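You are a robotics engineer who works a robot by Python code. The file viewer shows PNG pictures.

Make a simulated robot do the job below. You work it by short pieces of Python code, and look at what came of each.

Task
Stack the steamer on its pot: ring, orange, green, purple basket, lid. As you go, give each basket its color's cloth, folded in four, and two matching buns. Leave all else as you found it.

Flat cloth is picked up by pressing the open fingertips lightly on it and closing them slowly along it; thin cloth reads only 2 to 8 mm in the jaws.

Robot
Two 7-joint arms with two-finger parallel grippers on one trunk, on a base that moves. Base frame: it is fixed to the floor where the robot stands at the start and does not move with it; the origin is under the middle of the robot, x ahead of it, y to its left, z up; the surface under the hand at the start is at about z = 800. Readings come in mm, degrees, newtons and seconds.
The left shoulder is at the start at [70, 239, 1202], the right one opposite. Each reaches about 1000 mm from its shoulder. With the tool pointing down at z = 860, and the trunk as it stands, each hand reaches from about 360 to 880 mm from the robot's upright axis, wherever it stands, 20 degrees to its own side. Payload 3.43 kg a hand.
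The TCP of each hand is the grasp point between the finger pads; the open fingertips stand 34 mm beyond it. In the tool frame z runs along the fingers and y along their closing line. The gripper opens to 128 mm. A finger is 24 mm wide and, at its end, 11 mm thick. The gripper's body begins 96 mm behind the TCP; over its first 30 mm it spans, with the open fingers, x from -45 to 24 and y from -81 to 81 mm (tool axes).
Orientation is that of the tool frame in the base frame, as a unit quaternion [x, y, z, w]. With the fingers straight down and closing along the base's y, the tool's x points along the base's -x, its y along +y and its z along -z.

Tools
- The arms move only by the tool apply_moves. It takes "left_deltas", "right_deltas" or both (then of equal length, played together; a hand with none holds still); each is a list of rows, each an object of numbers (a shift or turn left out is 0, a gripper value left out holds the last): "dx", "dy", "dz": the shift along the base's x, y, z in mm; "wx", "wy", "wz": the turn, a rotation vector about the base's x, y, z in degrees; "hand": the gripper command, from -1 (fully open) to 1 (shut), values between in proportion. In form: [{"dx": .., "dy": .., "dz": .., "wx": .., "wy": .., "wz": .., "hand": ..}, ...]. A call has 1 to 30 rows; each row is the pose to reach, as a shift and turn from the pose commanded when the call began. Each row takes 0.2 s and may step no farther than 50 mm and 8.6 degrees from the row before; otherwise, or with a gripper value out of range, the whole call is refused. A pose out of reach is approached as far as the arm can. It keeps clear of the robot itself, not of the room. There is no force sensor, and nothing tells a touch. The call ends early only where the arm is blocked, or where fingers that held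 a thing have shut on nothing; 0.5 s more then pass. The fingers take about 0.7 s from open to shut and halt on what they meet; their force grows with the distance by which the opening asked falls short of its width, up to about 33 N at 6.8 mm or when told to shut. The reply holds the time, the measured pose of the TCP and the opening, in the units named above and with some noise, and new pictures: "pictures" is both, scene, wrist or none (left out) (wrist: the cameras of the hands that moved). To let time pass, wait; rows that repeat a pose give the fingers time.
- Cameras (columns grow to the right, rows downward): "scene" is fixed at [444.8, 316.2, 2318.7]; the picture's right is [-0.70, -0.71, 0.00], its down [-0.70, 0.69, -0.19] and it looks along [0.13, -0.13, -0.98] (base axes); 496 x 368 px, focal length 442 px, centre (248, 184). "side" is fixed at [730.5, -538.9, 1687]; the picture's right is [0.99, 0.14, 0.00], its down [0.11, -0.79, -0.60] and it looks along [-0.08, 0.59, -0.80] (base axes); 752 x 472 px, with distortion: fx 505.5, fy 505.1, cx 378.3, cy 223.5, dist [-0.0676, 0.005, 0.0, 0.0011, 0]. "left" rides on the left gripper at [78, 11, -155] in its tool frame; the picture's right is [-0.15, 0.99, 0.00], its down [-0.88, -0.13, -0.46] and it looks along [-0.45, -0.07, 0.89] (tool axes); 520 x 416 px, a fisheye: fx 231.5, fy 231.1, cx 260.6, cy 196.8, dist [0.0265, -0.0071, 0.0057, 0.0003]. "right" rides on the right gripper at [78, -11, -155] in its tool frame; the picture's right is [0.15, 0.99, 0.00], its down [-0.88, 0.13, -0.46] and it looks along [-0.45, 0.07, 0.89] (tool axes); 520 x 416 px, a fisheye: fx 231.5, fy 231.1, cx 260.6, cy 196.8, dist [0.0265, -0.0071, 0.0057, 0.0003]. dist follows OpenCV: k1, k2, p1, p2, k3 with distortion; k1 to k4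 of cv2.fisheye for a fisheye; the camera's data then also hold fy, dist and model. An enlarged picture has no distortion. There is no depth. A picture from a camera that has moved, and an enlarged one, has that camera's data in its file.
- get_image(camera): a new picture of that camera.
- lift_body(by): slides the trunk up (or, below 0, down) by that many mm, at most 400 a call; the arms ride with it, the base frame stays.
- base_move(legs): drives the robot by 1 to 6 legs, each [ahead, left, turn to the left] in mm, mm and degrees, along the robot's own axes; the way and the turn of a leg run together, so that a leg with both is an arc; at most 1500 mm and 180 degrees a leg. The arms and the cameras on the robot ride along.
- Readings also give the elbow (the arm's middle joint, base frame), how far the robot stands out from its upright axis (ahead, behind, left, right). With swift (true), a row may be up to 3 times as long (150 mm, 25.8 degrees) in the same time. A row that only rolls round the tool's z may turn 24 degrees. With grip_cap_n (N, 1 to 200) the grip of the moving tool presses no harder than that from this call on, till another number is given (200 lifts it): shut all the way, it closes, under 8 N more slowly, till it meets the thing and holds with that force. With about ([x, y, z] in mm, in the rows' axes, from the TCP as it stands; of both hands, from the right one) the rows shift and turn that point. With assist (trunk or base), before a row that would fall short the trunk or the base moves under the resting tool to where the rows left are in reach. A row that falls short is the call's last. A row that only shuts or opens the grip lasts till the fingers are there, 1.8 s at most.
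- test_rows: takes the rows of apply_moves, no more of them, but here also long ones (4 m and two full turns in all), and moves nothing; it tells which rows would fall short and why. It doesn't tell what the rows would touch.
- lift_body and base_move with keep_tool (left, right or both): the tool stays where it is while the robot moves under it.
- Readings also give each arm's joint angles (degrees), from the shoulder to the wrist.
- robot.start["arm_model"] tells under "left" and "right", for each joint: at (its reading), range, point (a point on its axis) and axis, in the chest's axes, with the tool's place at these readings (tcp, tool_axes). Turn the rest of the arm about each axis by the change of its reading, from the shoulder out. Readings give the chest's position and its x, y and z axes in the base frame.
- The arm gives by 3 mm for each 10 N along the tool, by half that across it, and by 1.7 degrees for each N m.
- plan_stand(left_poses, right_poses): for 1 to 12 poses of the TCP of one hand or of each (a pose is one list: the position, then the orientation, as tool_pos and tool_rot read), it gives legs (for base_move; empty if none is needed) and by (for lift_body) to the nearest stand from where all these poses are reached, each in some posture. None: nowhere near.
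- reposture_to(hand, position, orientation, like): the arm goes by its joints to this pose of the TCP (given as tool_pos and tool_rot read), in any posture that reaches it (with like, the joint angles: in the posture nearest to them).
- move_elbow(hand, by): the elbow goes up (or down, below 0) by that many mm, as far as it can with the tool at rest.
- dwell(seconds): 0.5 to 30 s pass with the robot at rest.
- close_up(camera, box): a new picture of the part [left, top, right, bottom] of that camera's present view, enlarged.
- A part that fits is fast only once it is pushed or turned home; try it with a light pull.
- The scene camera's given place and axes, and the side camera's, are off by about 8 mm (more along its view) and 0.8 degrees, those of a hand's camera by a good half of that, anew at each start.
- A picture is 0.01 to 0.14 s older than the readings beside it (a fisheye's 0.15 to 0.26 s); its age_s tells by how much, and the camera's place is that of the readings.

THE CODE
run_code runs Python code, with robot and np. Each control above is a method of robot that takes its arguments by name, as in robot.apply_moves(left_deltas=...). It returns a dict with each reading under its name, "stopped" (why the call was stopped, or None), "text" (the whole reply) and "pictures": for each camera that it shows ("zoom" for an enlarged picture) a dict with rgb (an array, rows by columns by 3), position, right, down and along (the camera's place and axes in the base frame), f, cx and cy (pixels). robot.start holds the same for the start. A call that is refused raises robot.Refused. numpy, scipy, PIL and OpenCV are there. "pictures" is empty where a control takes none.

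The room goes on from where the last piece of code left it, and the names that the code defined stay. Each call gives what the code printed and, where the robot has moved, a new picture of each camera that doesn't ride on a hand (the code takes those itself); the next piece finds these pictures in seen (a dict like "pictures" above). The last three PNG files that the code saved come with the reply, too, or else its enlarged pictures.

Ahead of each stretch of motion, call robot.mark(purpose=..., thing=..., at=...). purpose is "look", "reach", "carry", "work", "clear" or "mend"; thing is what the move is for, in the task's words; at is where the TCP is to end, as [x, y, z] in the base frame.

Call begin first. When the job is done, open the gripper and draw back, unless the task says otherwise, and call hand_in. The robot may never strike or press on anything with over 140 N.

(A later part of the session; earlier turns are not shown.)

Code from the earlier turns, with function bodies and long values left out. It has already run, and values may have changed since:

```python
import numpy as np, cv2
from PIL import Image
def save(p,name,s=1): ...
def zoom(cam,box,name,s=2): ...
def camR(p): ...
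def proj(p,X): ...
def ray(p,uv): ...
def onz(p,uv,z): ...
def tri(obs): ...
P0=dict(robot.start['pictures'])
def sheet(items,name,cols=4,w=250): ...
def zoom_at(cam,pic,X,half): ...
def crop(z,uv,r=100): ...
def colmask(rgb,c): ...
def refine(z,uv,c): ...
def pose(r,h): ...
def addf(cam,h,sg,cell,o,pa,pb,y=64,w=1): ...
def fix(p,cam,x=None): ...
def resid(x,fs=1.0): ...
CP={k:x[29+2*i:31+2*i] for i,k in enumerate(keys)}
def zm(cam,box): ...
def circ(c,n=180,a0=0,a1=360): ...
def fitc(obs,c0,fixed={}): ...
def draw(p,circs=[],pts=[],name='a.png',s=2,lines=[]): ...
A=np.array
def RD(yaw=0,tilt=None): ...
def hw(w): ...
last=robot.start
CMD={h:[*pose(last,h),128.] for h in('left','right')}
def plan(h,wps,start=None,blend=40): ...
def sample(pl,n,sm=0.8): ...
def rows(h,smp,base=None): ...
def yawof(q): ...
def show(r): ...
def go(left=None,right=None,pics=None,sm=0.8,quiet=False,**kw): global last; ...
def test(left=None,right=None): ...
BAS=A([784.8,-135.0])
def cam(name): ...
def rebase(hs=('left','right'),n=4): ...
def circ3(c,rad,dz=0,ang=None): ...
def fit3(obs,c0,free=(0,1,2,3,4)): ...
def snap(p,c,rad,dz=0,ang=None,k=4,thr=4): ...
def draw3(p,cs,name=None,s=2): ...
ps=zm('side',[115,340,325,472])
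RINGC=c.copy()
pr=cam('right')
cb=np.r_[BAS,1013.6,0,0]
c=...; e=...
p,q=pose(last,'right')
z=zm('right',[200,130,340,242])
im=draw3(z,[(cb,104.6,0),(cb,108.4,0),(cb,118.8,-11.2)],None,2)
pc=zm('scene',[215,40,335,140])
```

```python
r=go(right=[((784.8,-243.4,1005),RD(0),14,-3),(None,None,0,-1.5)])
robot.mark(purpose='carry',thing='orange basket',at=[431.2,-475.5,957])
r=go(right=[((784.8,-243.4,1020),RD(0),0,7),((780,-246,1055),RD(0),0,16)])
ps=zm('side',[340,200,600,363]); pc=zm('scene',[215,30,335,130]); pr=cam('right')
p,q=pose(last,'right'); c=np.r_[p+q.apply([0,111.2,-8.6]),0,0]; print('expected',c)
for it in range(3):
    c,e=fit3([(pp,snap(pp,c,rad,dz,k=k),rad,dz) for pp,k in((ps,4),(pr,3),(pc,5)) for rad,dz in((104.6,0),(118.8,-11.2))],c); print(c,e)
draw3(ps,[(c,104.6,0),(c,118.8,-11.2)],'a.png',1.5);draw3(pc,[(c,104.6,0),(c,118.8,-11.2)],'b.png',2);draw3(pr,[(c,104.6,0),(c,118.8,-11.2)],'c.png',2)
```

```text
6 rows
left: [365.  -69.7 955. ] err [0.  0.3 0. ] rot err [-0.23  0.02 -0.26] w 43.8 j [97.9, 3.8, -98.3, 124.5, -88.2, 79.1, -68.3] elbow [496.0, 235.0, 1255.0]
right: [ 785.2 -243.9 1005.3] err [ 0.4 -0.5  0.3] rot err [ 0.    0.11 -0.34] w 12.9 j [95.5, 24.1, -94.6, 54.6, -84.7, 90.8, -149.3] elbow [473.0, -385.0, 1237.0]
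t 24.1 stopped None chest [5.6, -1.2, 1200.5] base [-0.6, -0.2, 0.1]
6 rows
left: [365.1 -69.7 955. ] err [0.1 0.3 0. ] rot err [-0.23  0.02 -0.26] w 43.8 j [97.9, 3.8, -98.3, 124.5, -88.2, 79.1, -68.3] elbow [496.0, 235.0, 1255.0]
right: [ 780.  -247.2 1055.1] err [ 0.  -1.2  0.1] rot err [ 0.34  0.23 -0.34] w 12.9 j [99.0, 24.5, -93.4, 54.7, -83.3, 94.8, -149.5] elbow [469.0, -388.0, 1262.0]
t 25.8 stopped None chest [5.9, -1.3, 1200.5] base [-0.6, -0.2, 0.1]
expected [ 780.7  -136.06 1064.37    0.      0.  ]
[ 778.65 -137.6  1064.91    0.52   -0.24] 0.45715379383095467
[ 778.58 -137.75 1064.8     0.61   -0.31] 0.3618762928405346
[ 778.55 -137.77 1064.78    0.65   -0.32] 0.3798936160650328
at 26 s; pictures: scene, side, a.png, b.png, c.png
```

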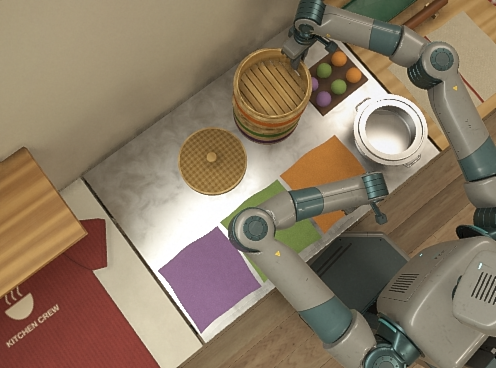

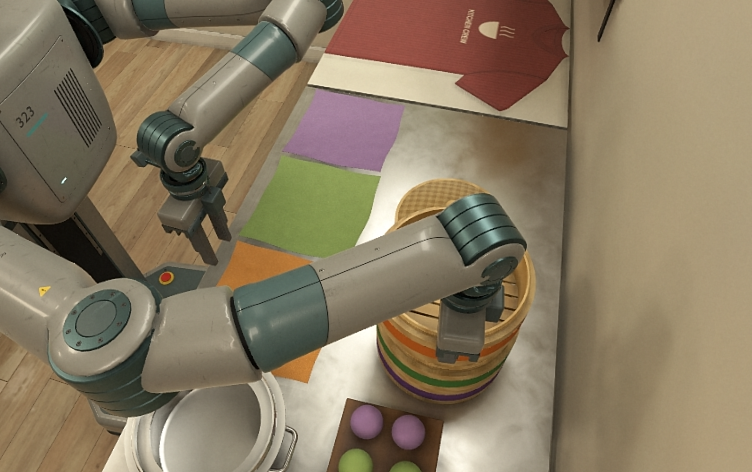

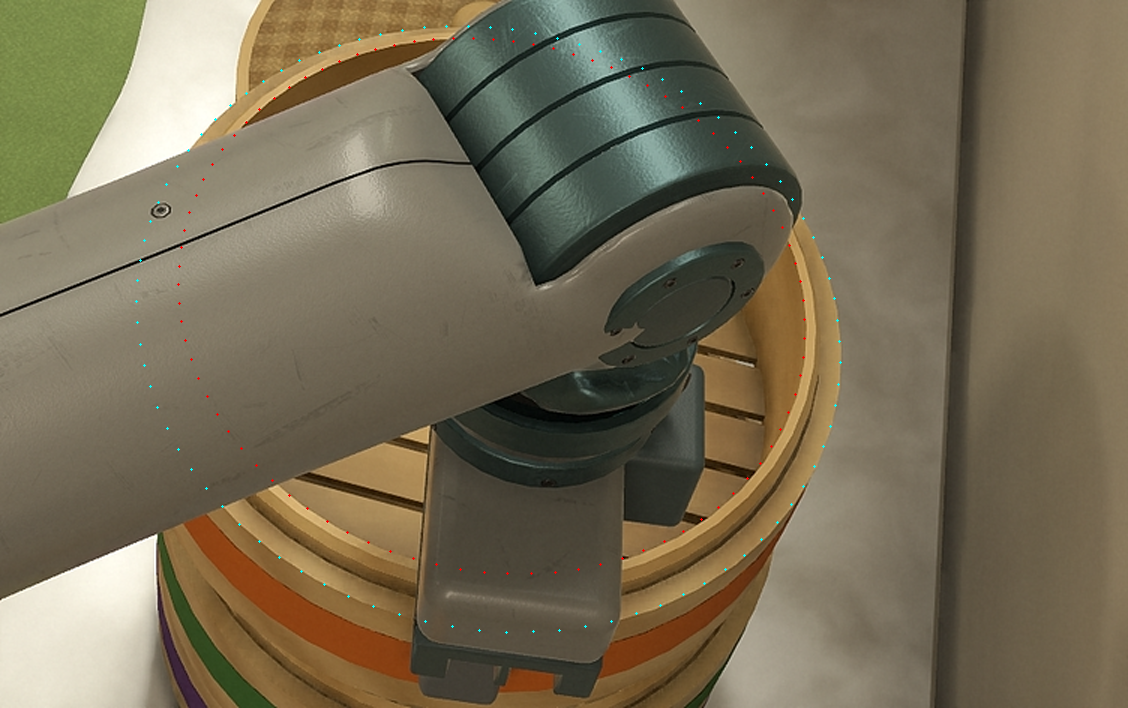

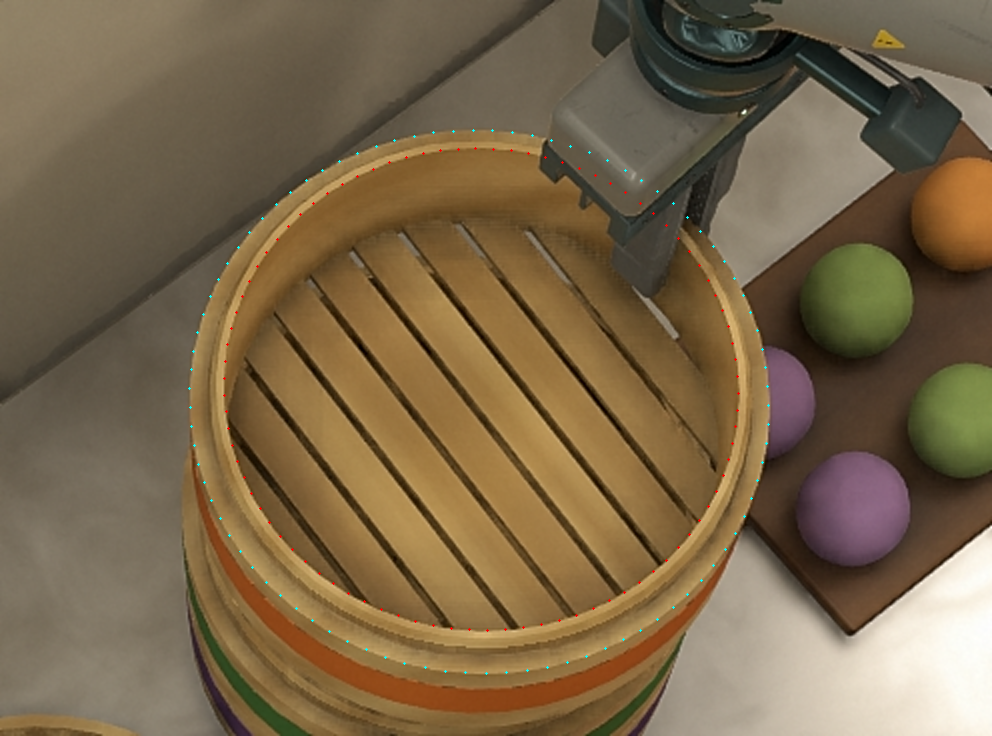

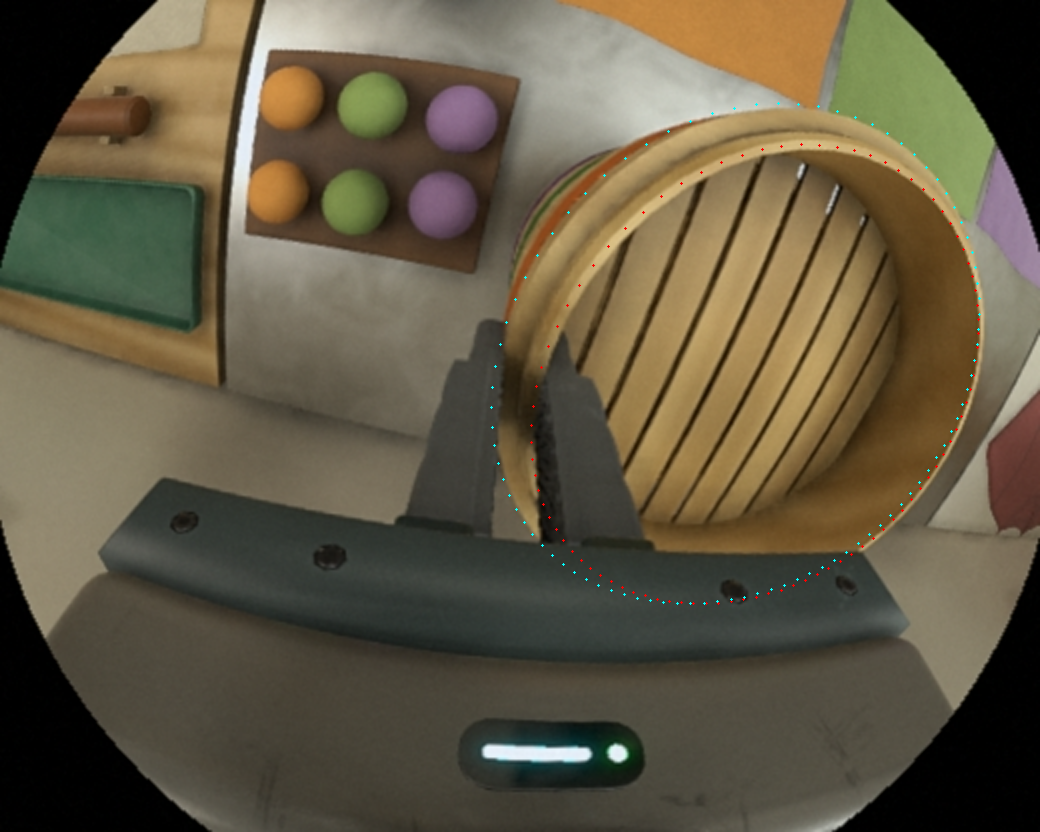

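```python
r=go(right=[((660,-370,1050),RD(0),0,34),((480,-465,1010),RD(0),0,34),((431.6,-475.3,982),RD(0),0,16)],sm=1.5)
def meas_basket(zlip,cxy,free=(0,1,2,3,4),name=True,use=('side','scene')):
    c=np.r_[cxy,zlip,0,0]; ps=zoom_fit('side',c[:3],135); pc=zoom_fit('scene',c[:3],135); P_={'side':(ps,4),'scene':(pc,5)}
    for it in range(4):
        c,e=fit3([(pp,snap(pp,c,rad,dz,k=k),rad,dz) for pp,k in[P_[u] for u in use] for rad,dz in((104.6,0),(118.8,-11.2))],c,free=free)
    print('basket',c,e)
    if name: draw3(ps,[(c,104.6,0),(c,118.8,-11.2)],'a.png',1.5);draw3(pc,[(c,104.6,0),(c,118.8,-11.2)],'b.png',2)
    return c,ps,pc
def zoom_fit(camn,X,rad,zlo=0):
    P=fix(P0[camn],camn); U=proj(P,np.vstack([circ([X[0],X[1],X[2],rad],24),circ([X[0],X[1],X[2]-zlo,rad],24)])); H,W=P['rgb'].shape[:2]
    lo=np.clip(U.min(0),0,[W-20,H-20]);hi=np.clip(U.max(0),20,[W,H]); return zm(camn,[int(lo[0]),int(lo[1]),int(hi[0]),int(hi[1])])
p,q=pose(last,'right'); c=p+q.apply([1,111,-8.6]); print('expected',c)
c,ps,pc=meas_basket(c[2],c[:2])
pl=zm('left',[0,60,200,260]); draw3(pl,[(c,118.8,-79.7),(RINGC,124.4,0),(RINGC,108,11.5)],'c.png',2)
```

```text
17 rows
left: [365.1 -69.7 954.9] err [ 0.1  0.3 -0.1] rot err [-0.23  0.02 -0.26] w 43.8 j [97.7, 4.1, -98.4, 124.4, -88.3, 79.0, -68.6] elbow [496.0, 238.0, 1255.0]
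right: [ 431.4 -475.9  982.4] err [-0.2 -0.6  0.4] rot err [ 0.34  0.11 -0.34] w 12.9 j [95.4, 84.0, -92.4, 123.3, -87.8, 92.0, -140.4] elbow [147.0, -662.0, 1208.0]
t 29.7 stopped None chest [4.0, -2.7, 1201.3] base [-0.6, -0.2, 0.1]
expected [ 431.08 -364.95  991.67]
basket [ 429.78 -365.66  991.74    0.17    0.14] 0.17864121478253026
at 30 s; pictures: scene, side, a.png, b.png, c.png
```

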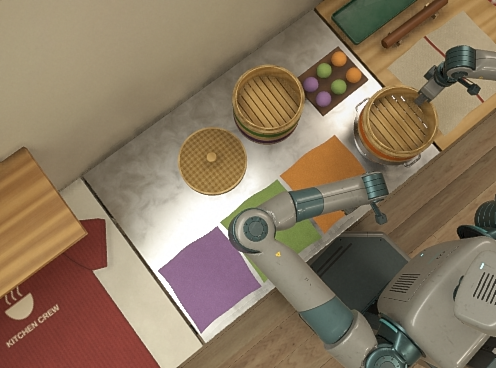

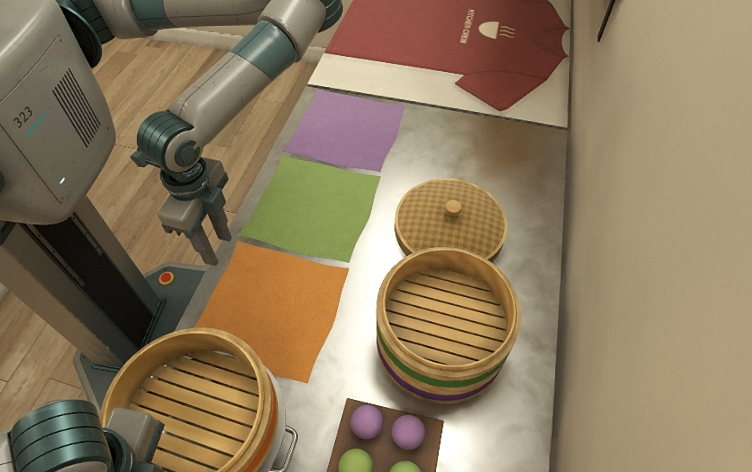

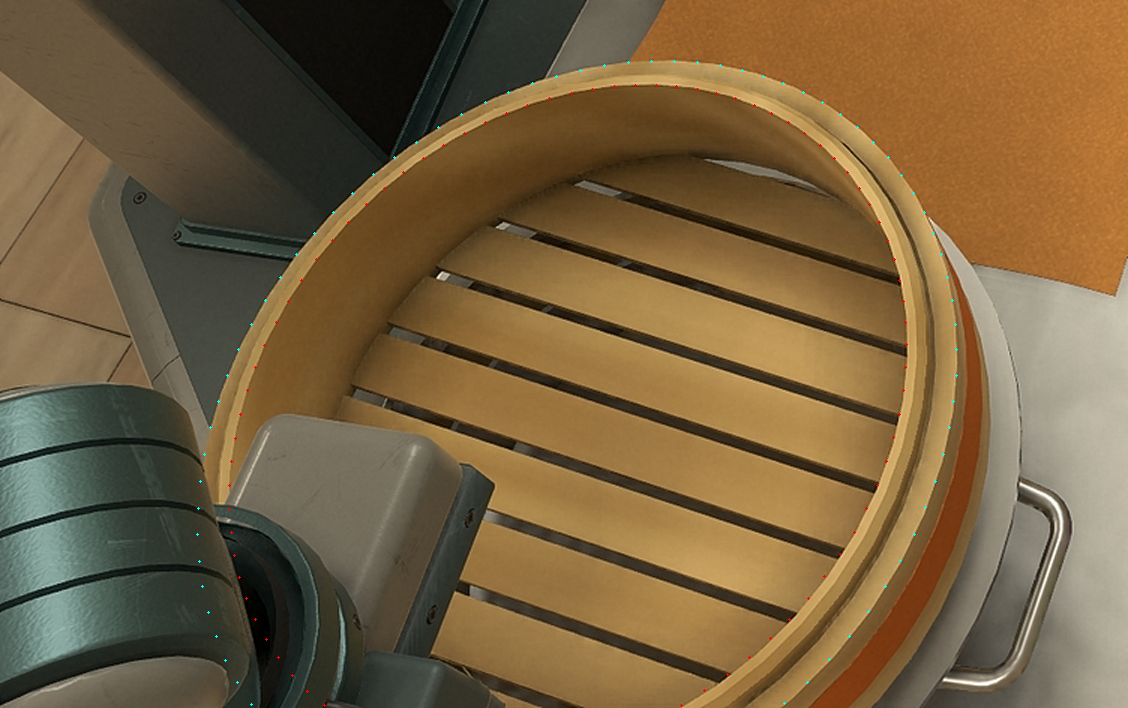

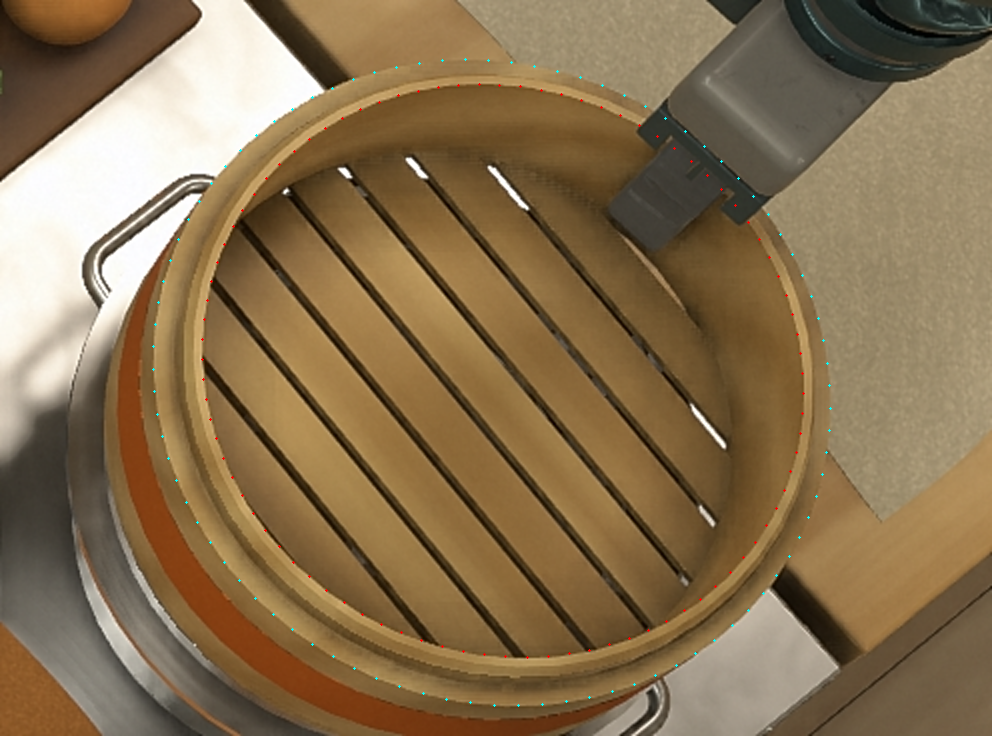

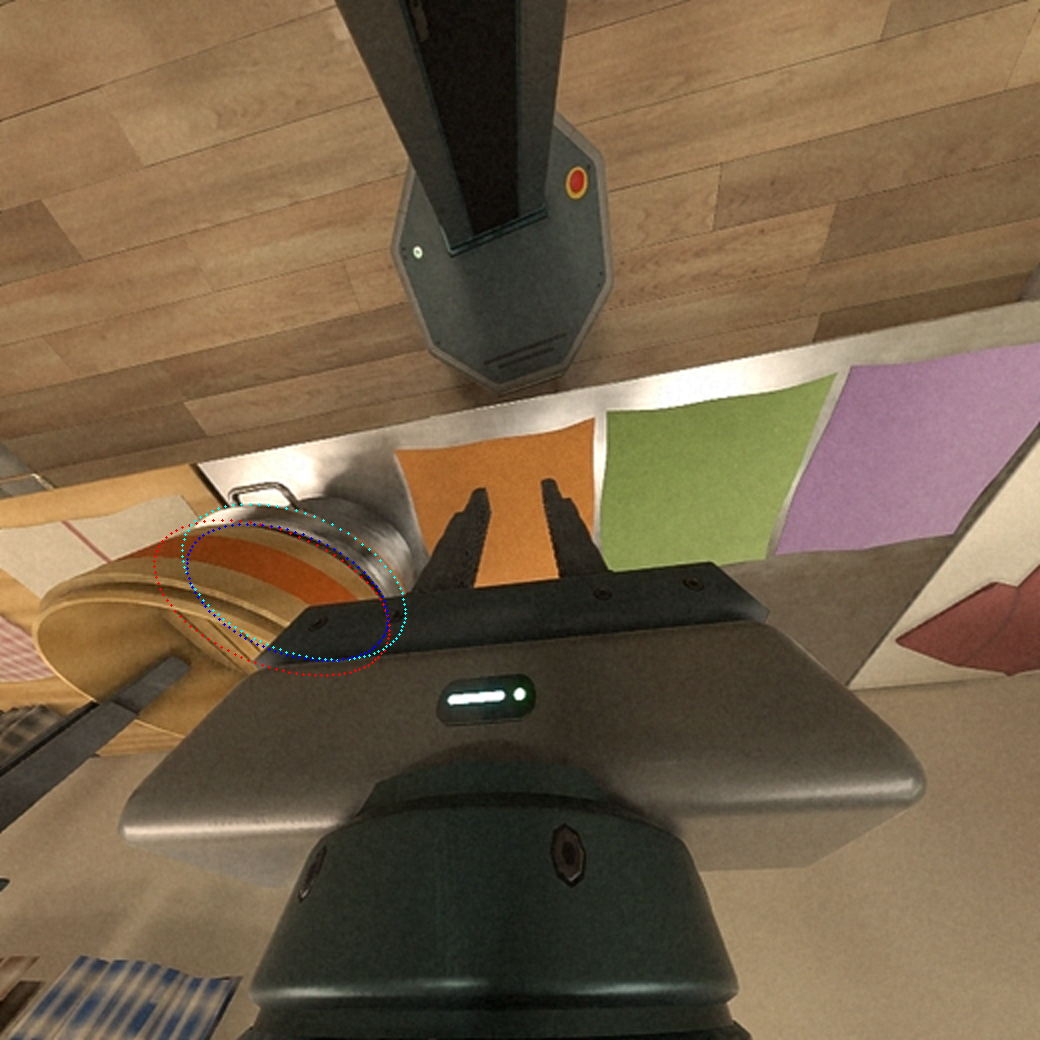

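```python
r=go(right=[((432.9,-474.3,973),RD(0),0,7),((432.9,-474.3,955),RD(0),0,4.5)])
c,ps,pc=meas_basket(last['right_tool_pos'][2]+9.3,(431.2,-364.3))
```

```text
7 rows
left: [364.7 -69.5 955.1] err [-0.3  0.5  0.1] rot err [-0.23  0.02 -0.26] w 43.8 j [97.7, 4.1, -98.4, 124.4, -88.4, 79.0, -68.6] elbow [496.0, 237.0, 1255.0]
right: [ 432.8 -474.7  957.9] err [-0.1 -0.4  2.9] rot err [ 0.11  0.   -0.46] w 12.9 j [92.5, 83.7, -93.7, 123.2, -90.5, 88.8, -140.2] elbow [149.0, -662.0, 1203.0]
t 31.6 stopped None chest [3.4, -2.2, 1201.5] base [-0.6, -0.2, 0.1]
basket [ 431.18 -364.41  966.89    0.03    0.06] 0.17435949839722298
at 32 s; pictures: scene, side, a.png, b.png
```

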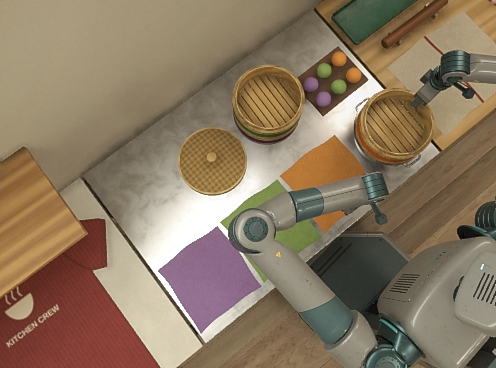

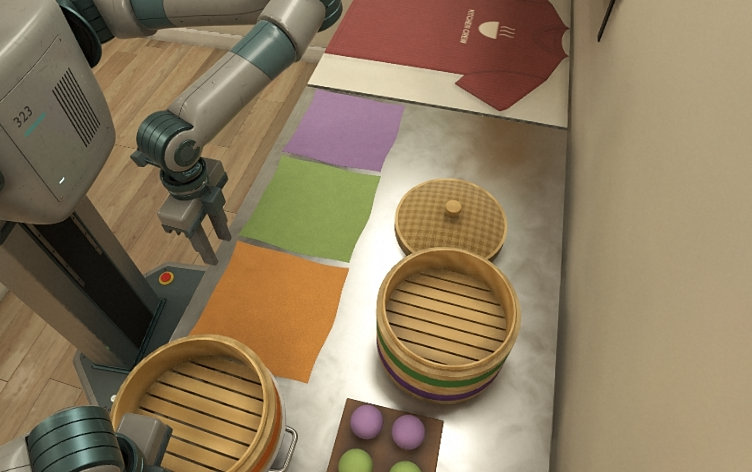

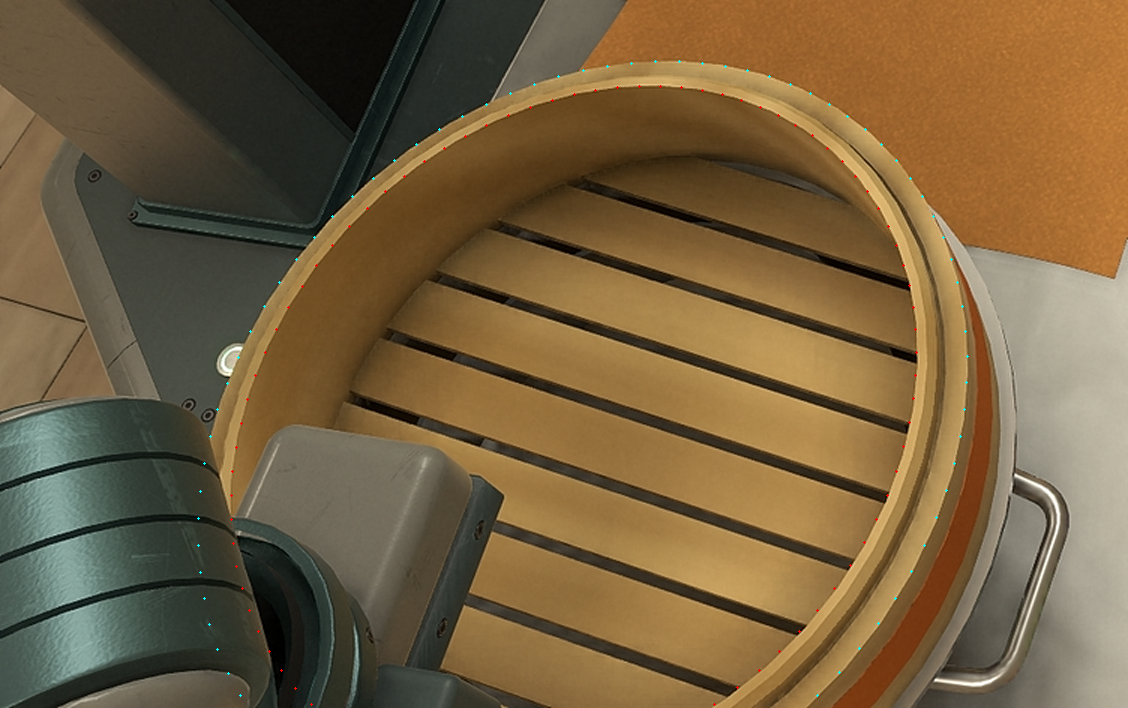

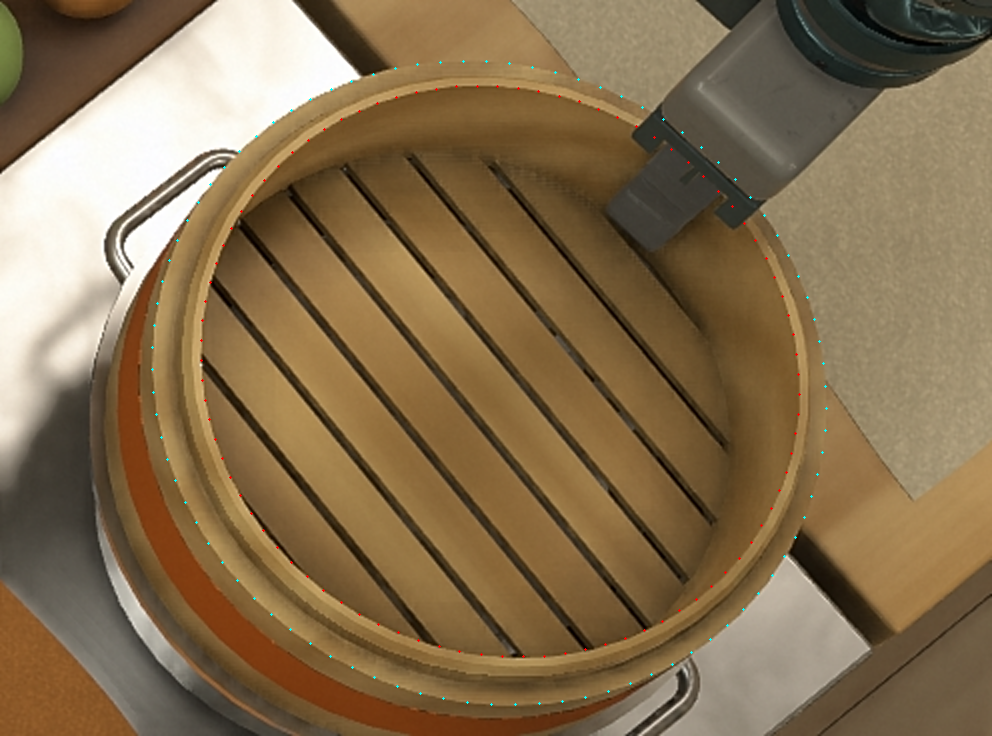

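```python
def topdown(p,cxy,half,z=799,res=0.4,yaw=0,grid=50):
    n=int(2*half/res); a=(np.arange(n)+.5)*res-half; V,U=np.meshgrid(-a,-a)  # up = +u (x), left = +v (y)
    cs,sn=np.cos(np.radians(yaw)),np.sin(np.radians(yaw))
    X=np.stack([cxy[0]+U*cs-V*sn,cxy[1]+U*sn+V*cs,np.full_like(U,z)],-1).reshape(-1,3); uv=(proj(p,X)-0.5).astype(np.float32).reshape(n,n,2)
    im=cv2.remap(p['rgb'].astype(np.uint8),uv[...,0],uv[...,1],cv2.INTER_CUBIC)
    if grid:
        ov=im.copy()
        for g in np.arange(-int(half//grid)*grid,half,grid):
            k=int((half-g)/res); cv2.line(ov,(k,0),(k,n),(0,0,255),1); cv2.line(ov,(0,k),(n,k),(0,0,255),1)
            cv2.putText(im,str(int(g)),(k+2,12),0,0.4,(255,0,0),1); cv2.putText(im,str(int(g)),(2,k-2),0,0.4,(255,0,0),1)
        im=cv2.addWeighted(im,0.75,ov,0.25,0)
    return im
CC={c:np.mean([CP[c+str(i)] for i in range(4)],0) for c in 'ogp'}; print(CC)
ims=[topdown(fix(P0['right'],'right'),CC['o'],160,yaw=-7.8,res=0.6),topdown(fix(P0['left'],'left'),CC['g'],160,yaw=-7.8,res=0.6),topdown(fix(P0['left'],'left'),CC['p'],160,yaw=-7.8,res=0.6)]
Image.fromarray(np.hstack(ims)).save('a.png')
YAW=-7.8; UU=A([np.cos(np.radians(YAW)),np.sin(np.radians(YAW)),0]); VV=A([-UU[1],UU[0],0]); ZZ=A([0,0,1.])
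def cl(c,u,v,z): return np.r_[CC[c],z]+UU*u+VV*v
def tl(deg): return RD(YAW,-UU*deg)   # body leans toward +v for deg>0
print(tl(40).apply([0,0,1]))
test(left=[(cl('o',-88,0,832),RD(YAW)),(cl('o',-88,0,975),RD(YAW)),(cl('o',-88,110,835),tl(40))],right=[(cl('o',88,0,832),RD(YAW)),(cl('o',88,0,975),RD(YAW)),(cl('o',88,110,835),tl(40))])
```

```text
{'o': array([ 448.66, -107.85]), 'g': array([478.7 , 152.53]), 'p': array([508.55, 412.98])}
[-0.09 -0.64 -0.77]
every row is in reach
at 32 s; pictures: scene, side, a.png
```

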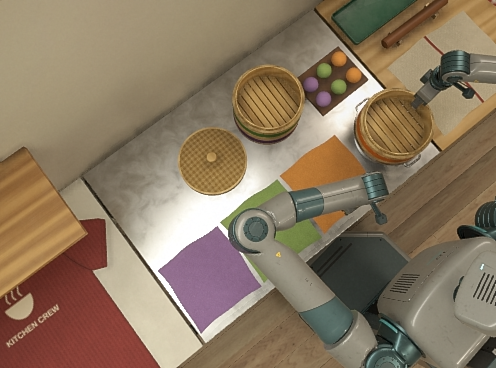

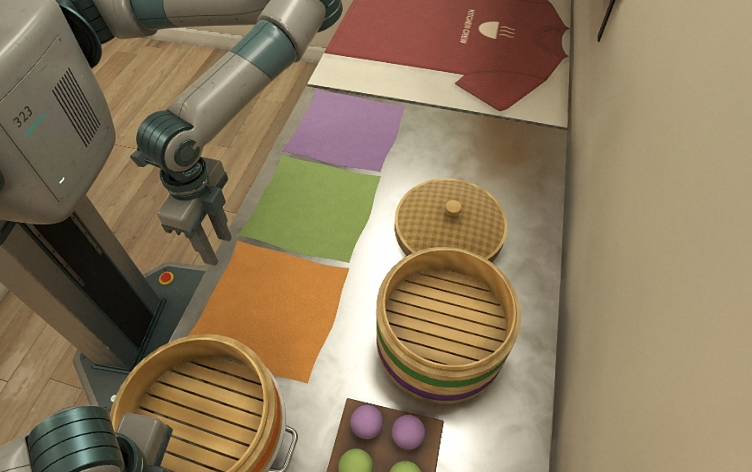

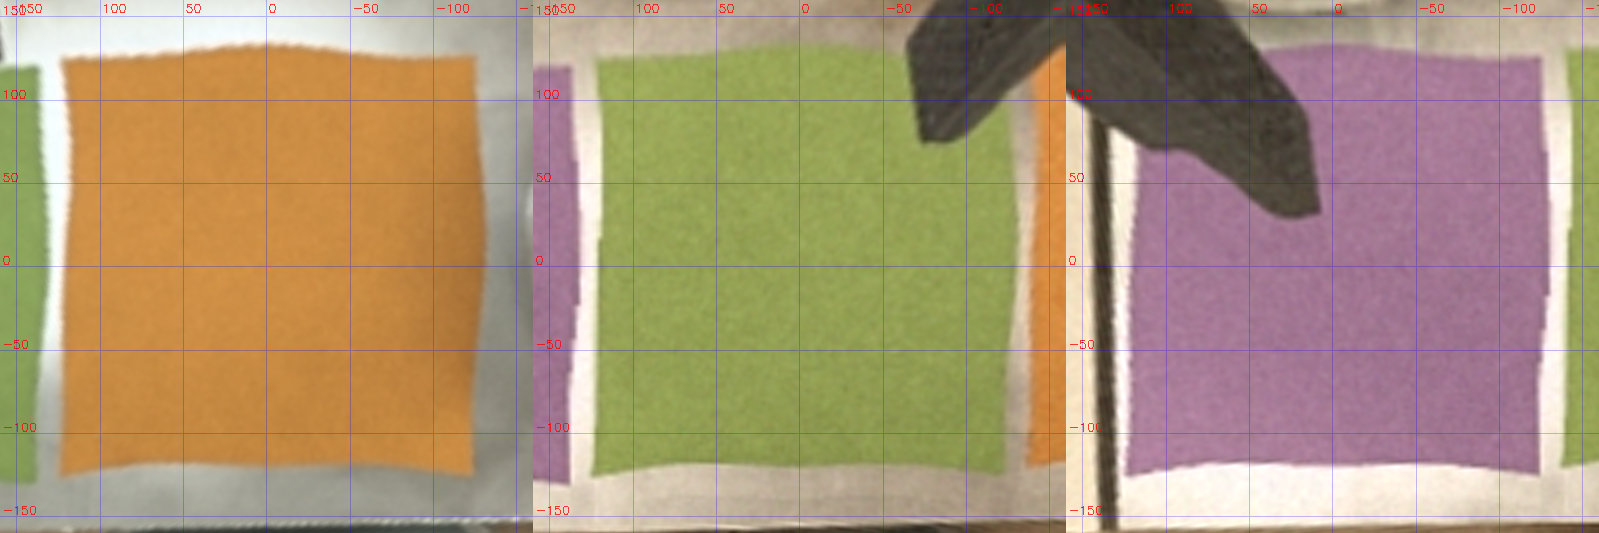

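```python
_sample=sample
def sample(pl,n,sm=0.8):
    out=_sample(pl,n,sm); Ws=pl[3]; w=Ws[0]; res=[]; tg=[o[2] for o in out]
    for i,(p,q,t) in enumerate(out):
        # the plateau this ramp ends on
        j=i
        while j+1<n and abs(tg[j+1]-tg[j])>1e-6 and (j==i or np.sign(tg[j+1]-tg[j])==np.sign(tg[j]-tg[j-1])): j+=1
        if abs(t-w)>=3.5: w=tg[j] if abs(tg[j]-t)<3.5 else t
        res.append((p,q,w))
    return res
robot.mark(purpose='clear',thing='orange basket',at=[436,-470,1030])
r=go(right=[((432.8,-474.3,957.5),RD(0),36,-2.5),(None,None,36,-0.7),((433,-473,1028),RD(0),36,24)],quiet=True)
robot.mark(purpose='reach',thing='orange cloth',at=list(cl('o',92,-2,832)))
r=go(right=[((490,-300,1040),RD(-4),36,42),(cl('o',92,-30,1010),RD(YAW),36,42),(cl('o',92,-2,900),RD(YAW),36,36),(cl('o',92,-2,845),RD(YAW),36,22),(cl('o',92,-2,832),RD(YAW),36,5)],
     left=[(cl('o',-78,-2,845),RD(YAW),36,12),(cl('o',-78,-2,832),RD(YAW),36,5)],sm=1.2)
ps=zm('side',[170,220,370,390]); save(ps,'a.png',1.5)
save(zm('left',[200,120,320,216]),'b.png',1.5);save(zm('right',[200,120,320,216]),'c.png',1.5)
```

```text
18 rows
left: [371.5 -98.7 834.8] err [0.39 0.55 2.8 ] rot err [-0.13 -0.22 -0.35] w 36.0 j [86.7, -1.1, -108.8, 116.0, -102.0, 74.8, -69.0] elbow [496.0, 201.0, 1167.0]
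right: [ 538.8 -122.5  835.5] err [-0.74 -0.18  3.5 ] rot err [ 0.11 -0.12 -0.35] w 36.0 j [83.6, 31.9, -102.2, 110.3, -101.0, 77.3, -91.6] elbow [448.0, -439.0, 1153.0]
t 37.7 stopped None chest [3.9, -1.1, 1202.0] base [-0.6, -0.2, 0.1]
at 38 s; pictures: scene, side, a.png, b.png, c.png
```

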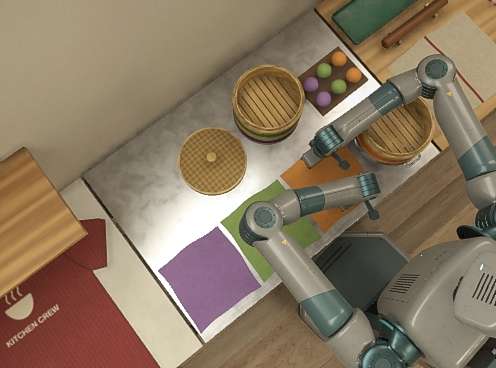

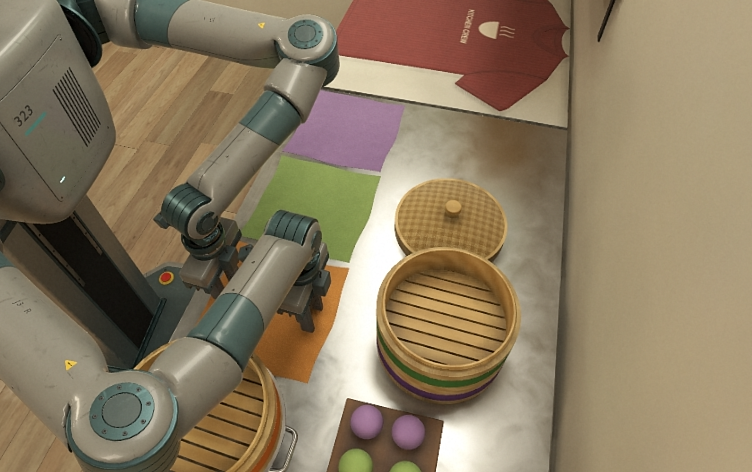

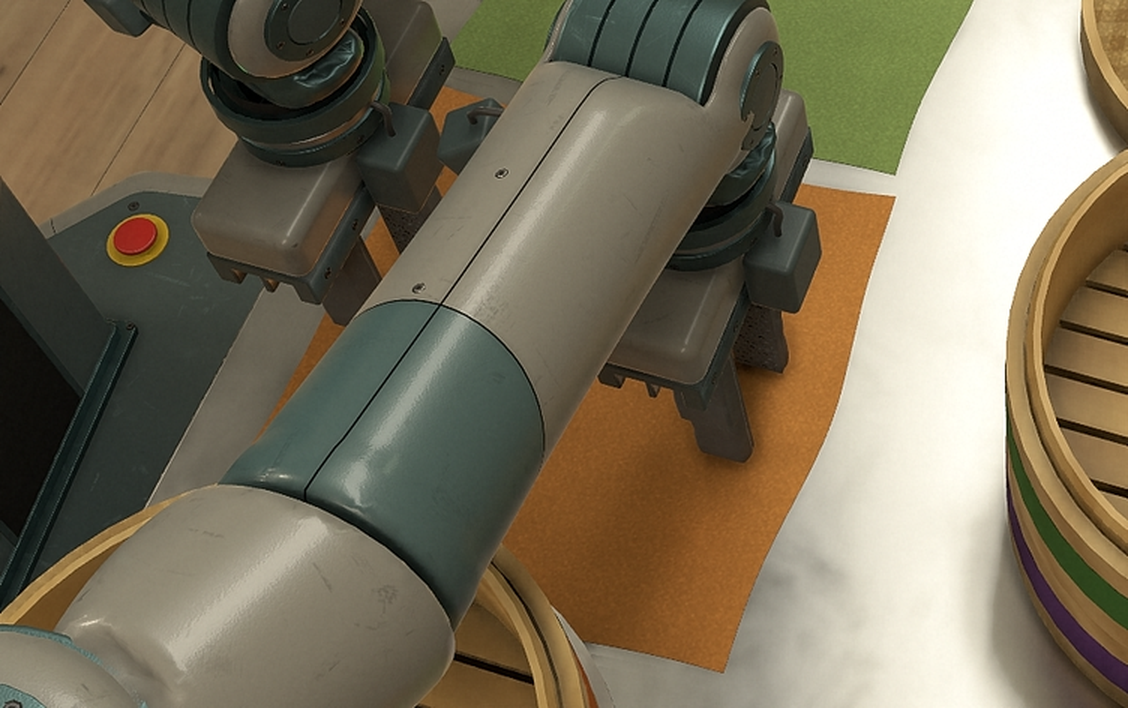

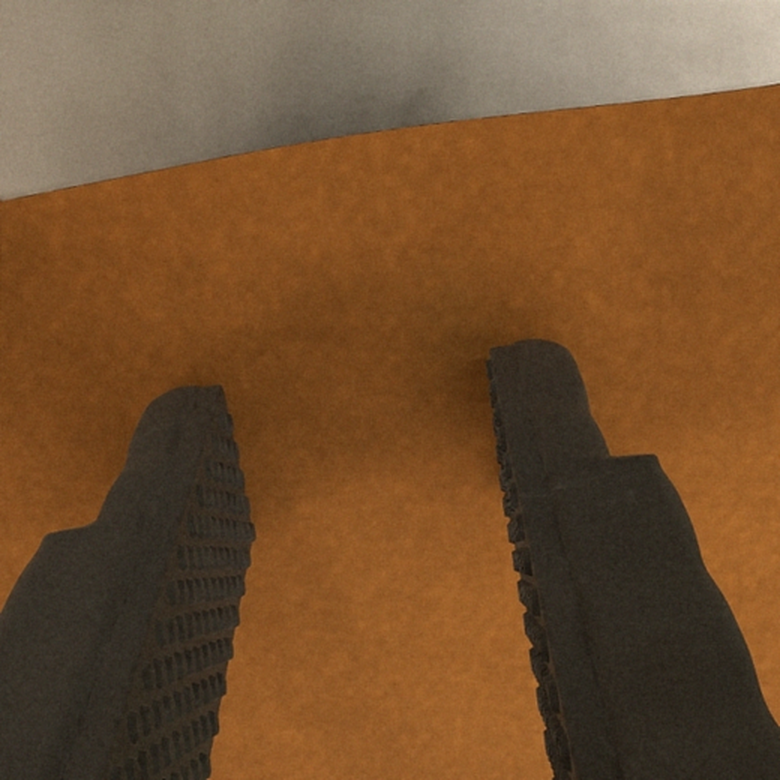

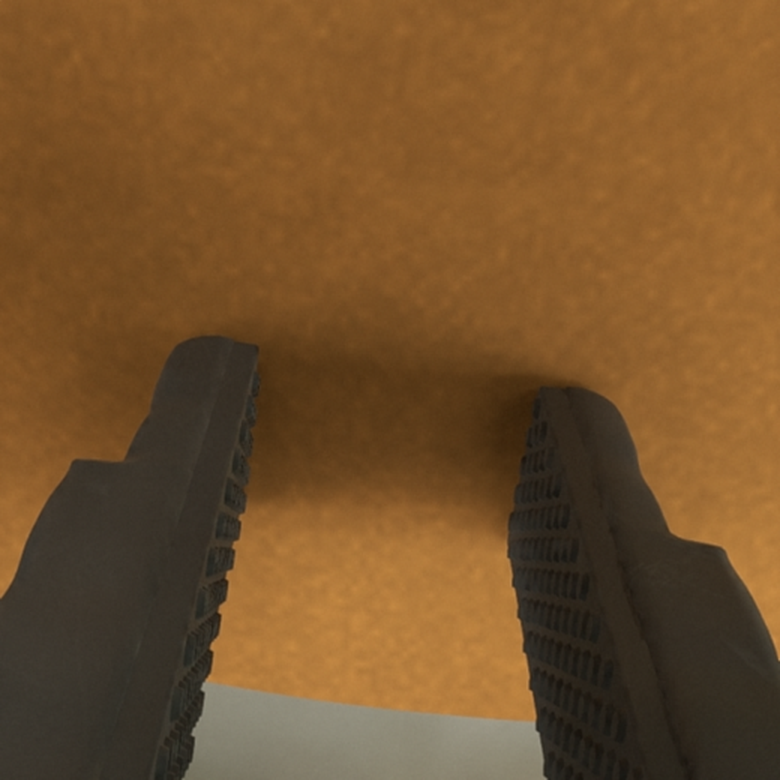

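```python
robot.mark(purpose='work',thing='orange cloth',at=list(cl('o',92,-2,833.5)))
r=go(left=[(cl('o',-78,-2,833.2),None,32,-1),(None,None,0,-7),(None,None,0,-1)],right=[(cl('o',92,-2,833.8),None,32,-1),(None,None,0,-7),(None,None,0,-1)])
ps=zm('side',[170,220,370,390]); save(ps,'a.png',1.5)
save(zm('left',[170,100,350,244]),'b.png',1.5);save(zm('right',[170,100,350,244]),'c.png',1.5)
```

```text
10 rows
left: [371.1 -99.1 834.8] err [-0.01  0.15  1.6 ] rot err [-0.24 -0.21 -0.35] w 1.8 j [86.7, -1.1, -108.7, 116.2, -102.2, 74.8, -68.6] elbow [496.0, 200.0, 1167.0]
right: [ 539.4 -122.1  835.6] err [-0.14  0.22  1.8 ] rot err [ 0.24  0.1  -0.35] w 1.8 j [83.6, 31.9, -102.1, 110.2, -100.8, 77.3, -91.7] elbow [447.0, -439.0, 1153.0]
t 40.2 stopped None chest [4.6, -1.1, 1201.7] base [-0.6, -0.2, 0.1]
at 40 s; pictures: scene, side, a.png, b.png, c.png
```

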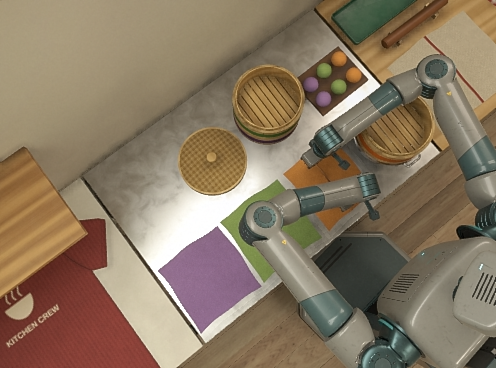

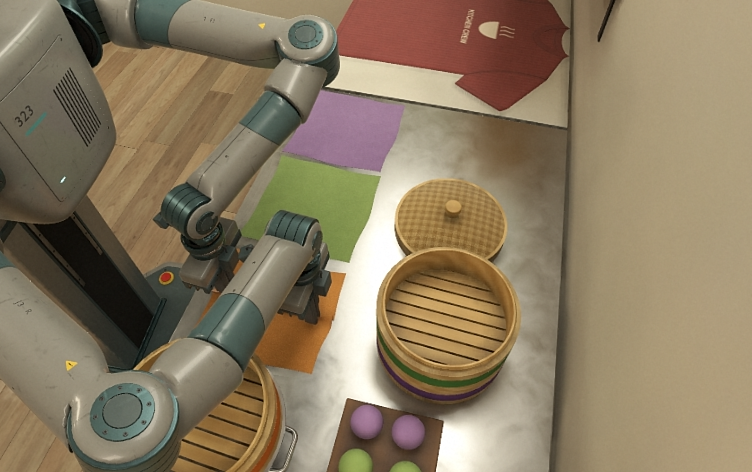

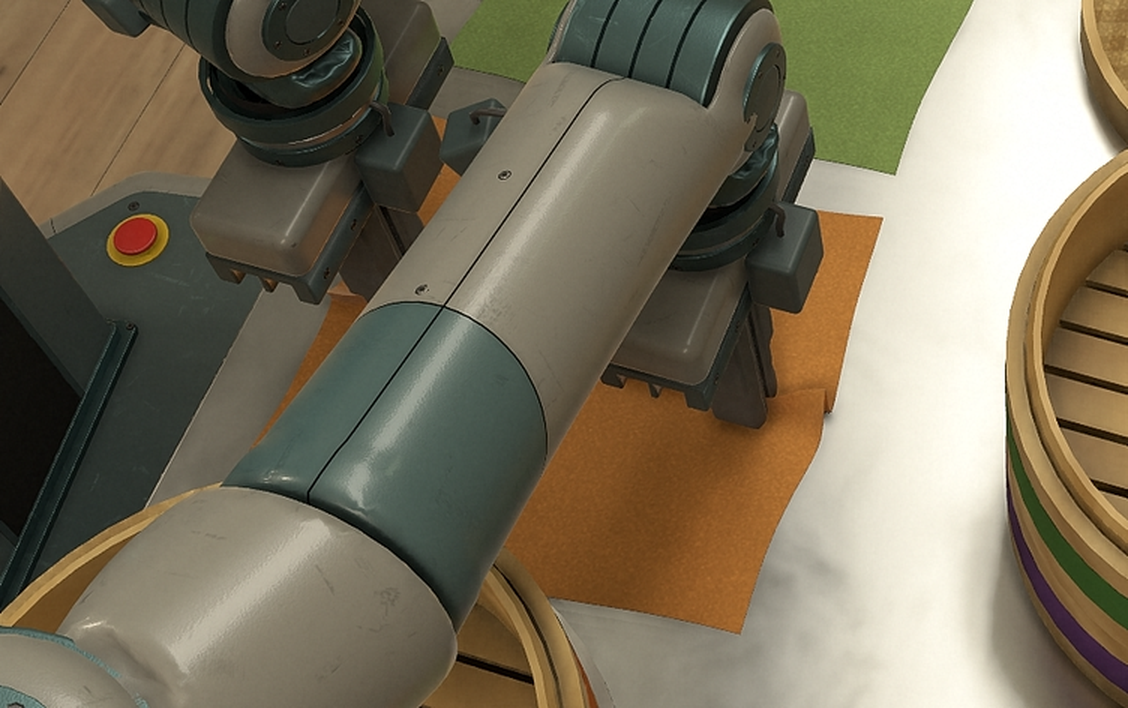

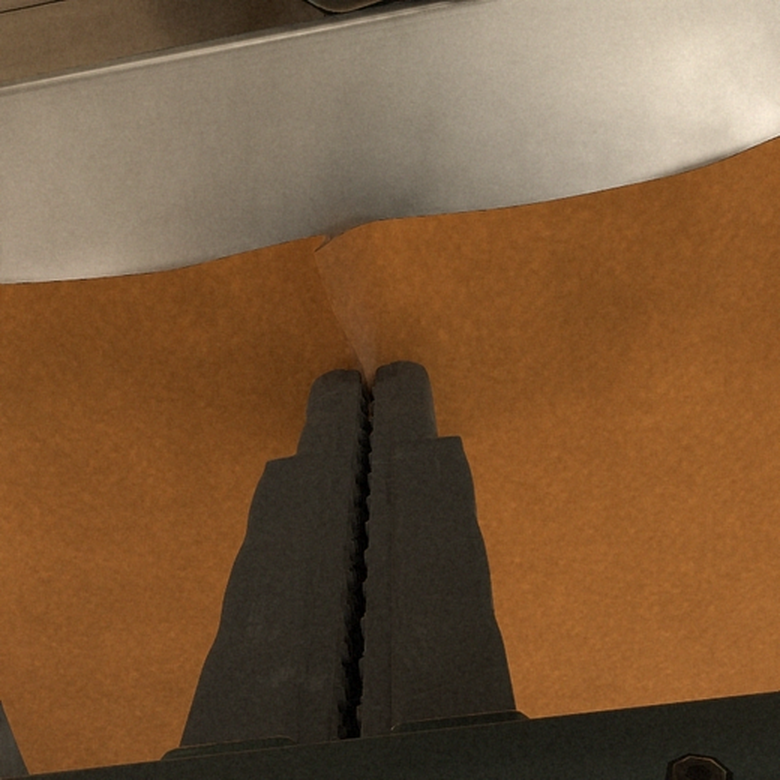

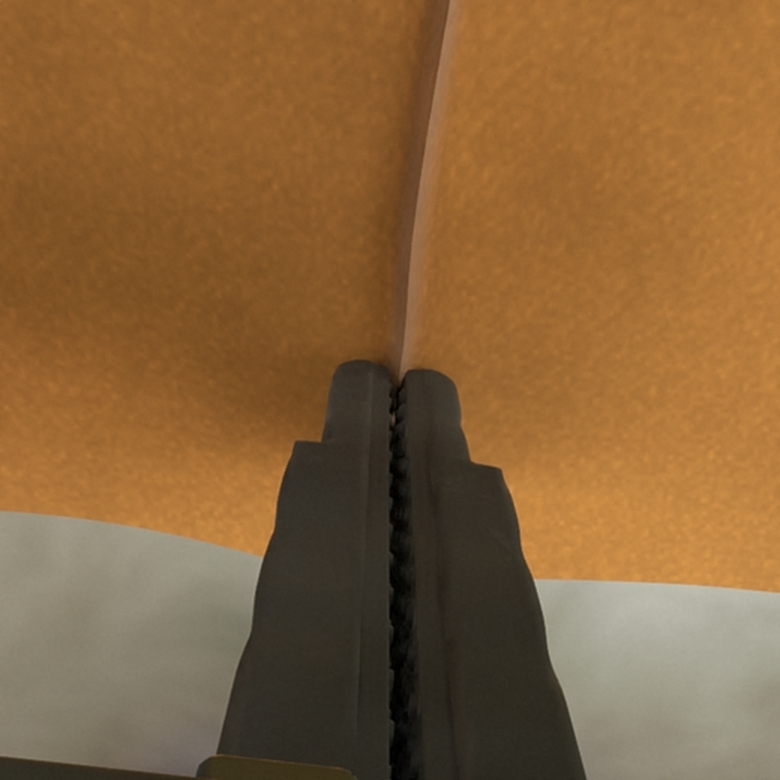

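```python
def both(c,wps,us=(-78,92),dz=0.0):
    return dict(left=[(cl(c,us[0],v,z),q,w,s) for v,z,q,w,s in wps],right=[(cl(c,us[1],v,z+dz),q,w,s) for v,z,q,w,s in wps])
robot.mark(purpose='work',thing='orange cloth',at=list(cl('o',92,-20,960)))
r=go(**both('o',[(-2,860,None,0,12),(-10,930,None,0,18),(-25,962,None,0,14)]),sm=1.2)
ps=zm('side',[150,190,390,390]); save(ps,'a.png',1.5)
save(cam('left'),'b.png',1.5);save(cam('right'),'c.png',1.5)
```

```text
10 rows
left: [ 368.2 -121.2  962.2] err [0.21 0.84 0.2 ] rot err [ 0.01  0.11 -0.34] w 1.8 j [97.4, -2.6, -96.7, 116.7, -86.7, 80.4, -69.6] elbow [493.0, 188.0, 1254.0]
right: [ 536.1 -145.6  962.2] err [-0.32 -0.49  0.2 ] rot err [ 0.24  0.1  -0.35] w 1.8 j [93.8, 36.5, -95.3, 115.3, -88.7, 85.8, -93.2] elbow [433.0, -468.0, 1224.0]
t 42.7 stopped None chest [5.0, -1.5, 1202.5] base [-0.6, -0.2, 0.1]
at 44 s; pictures: scene, side, a.png, b.png, c.png
```

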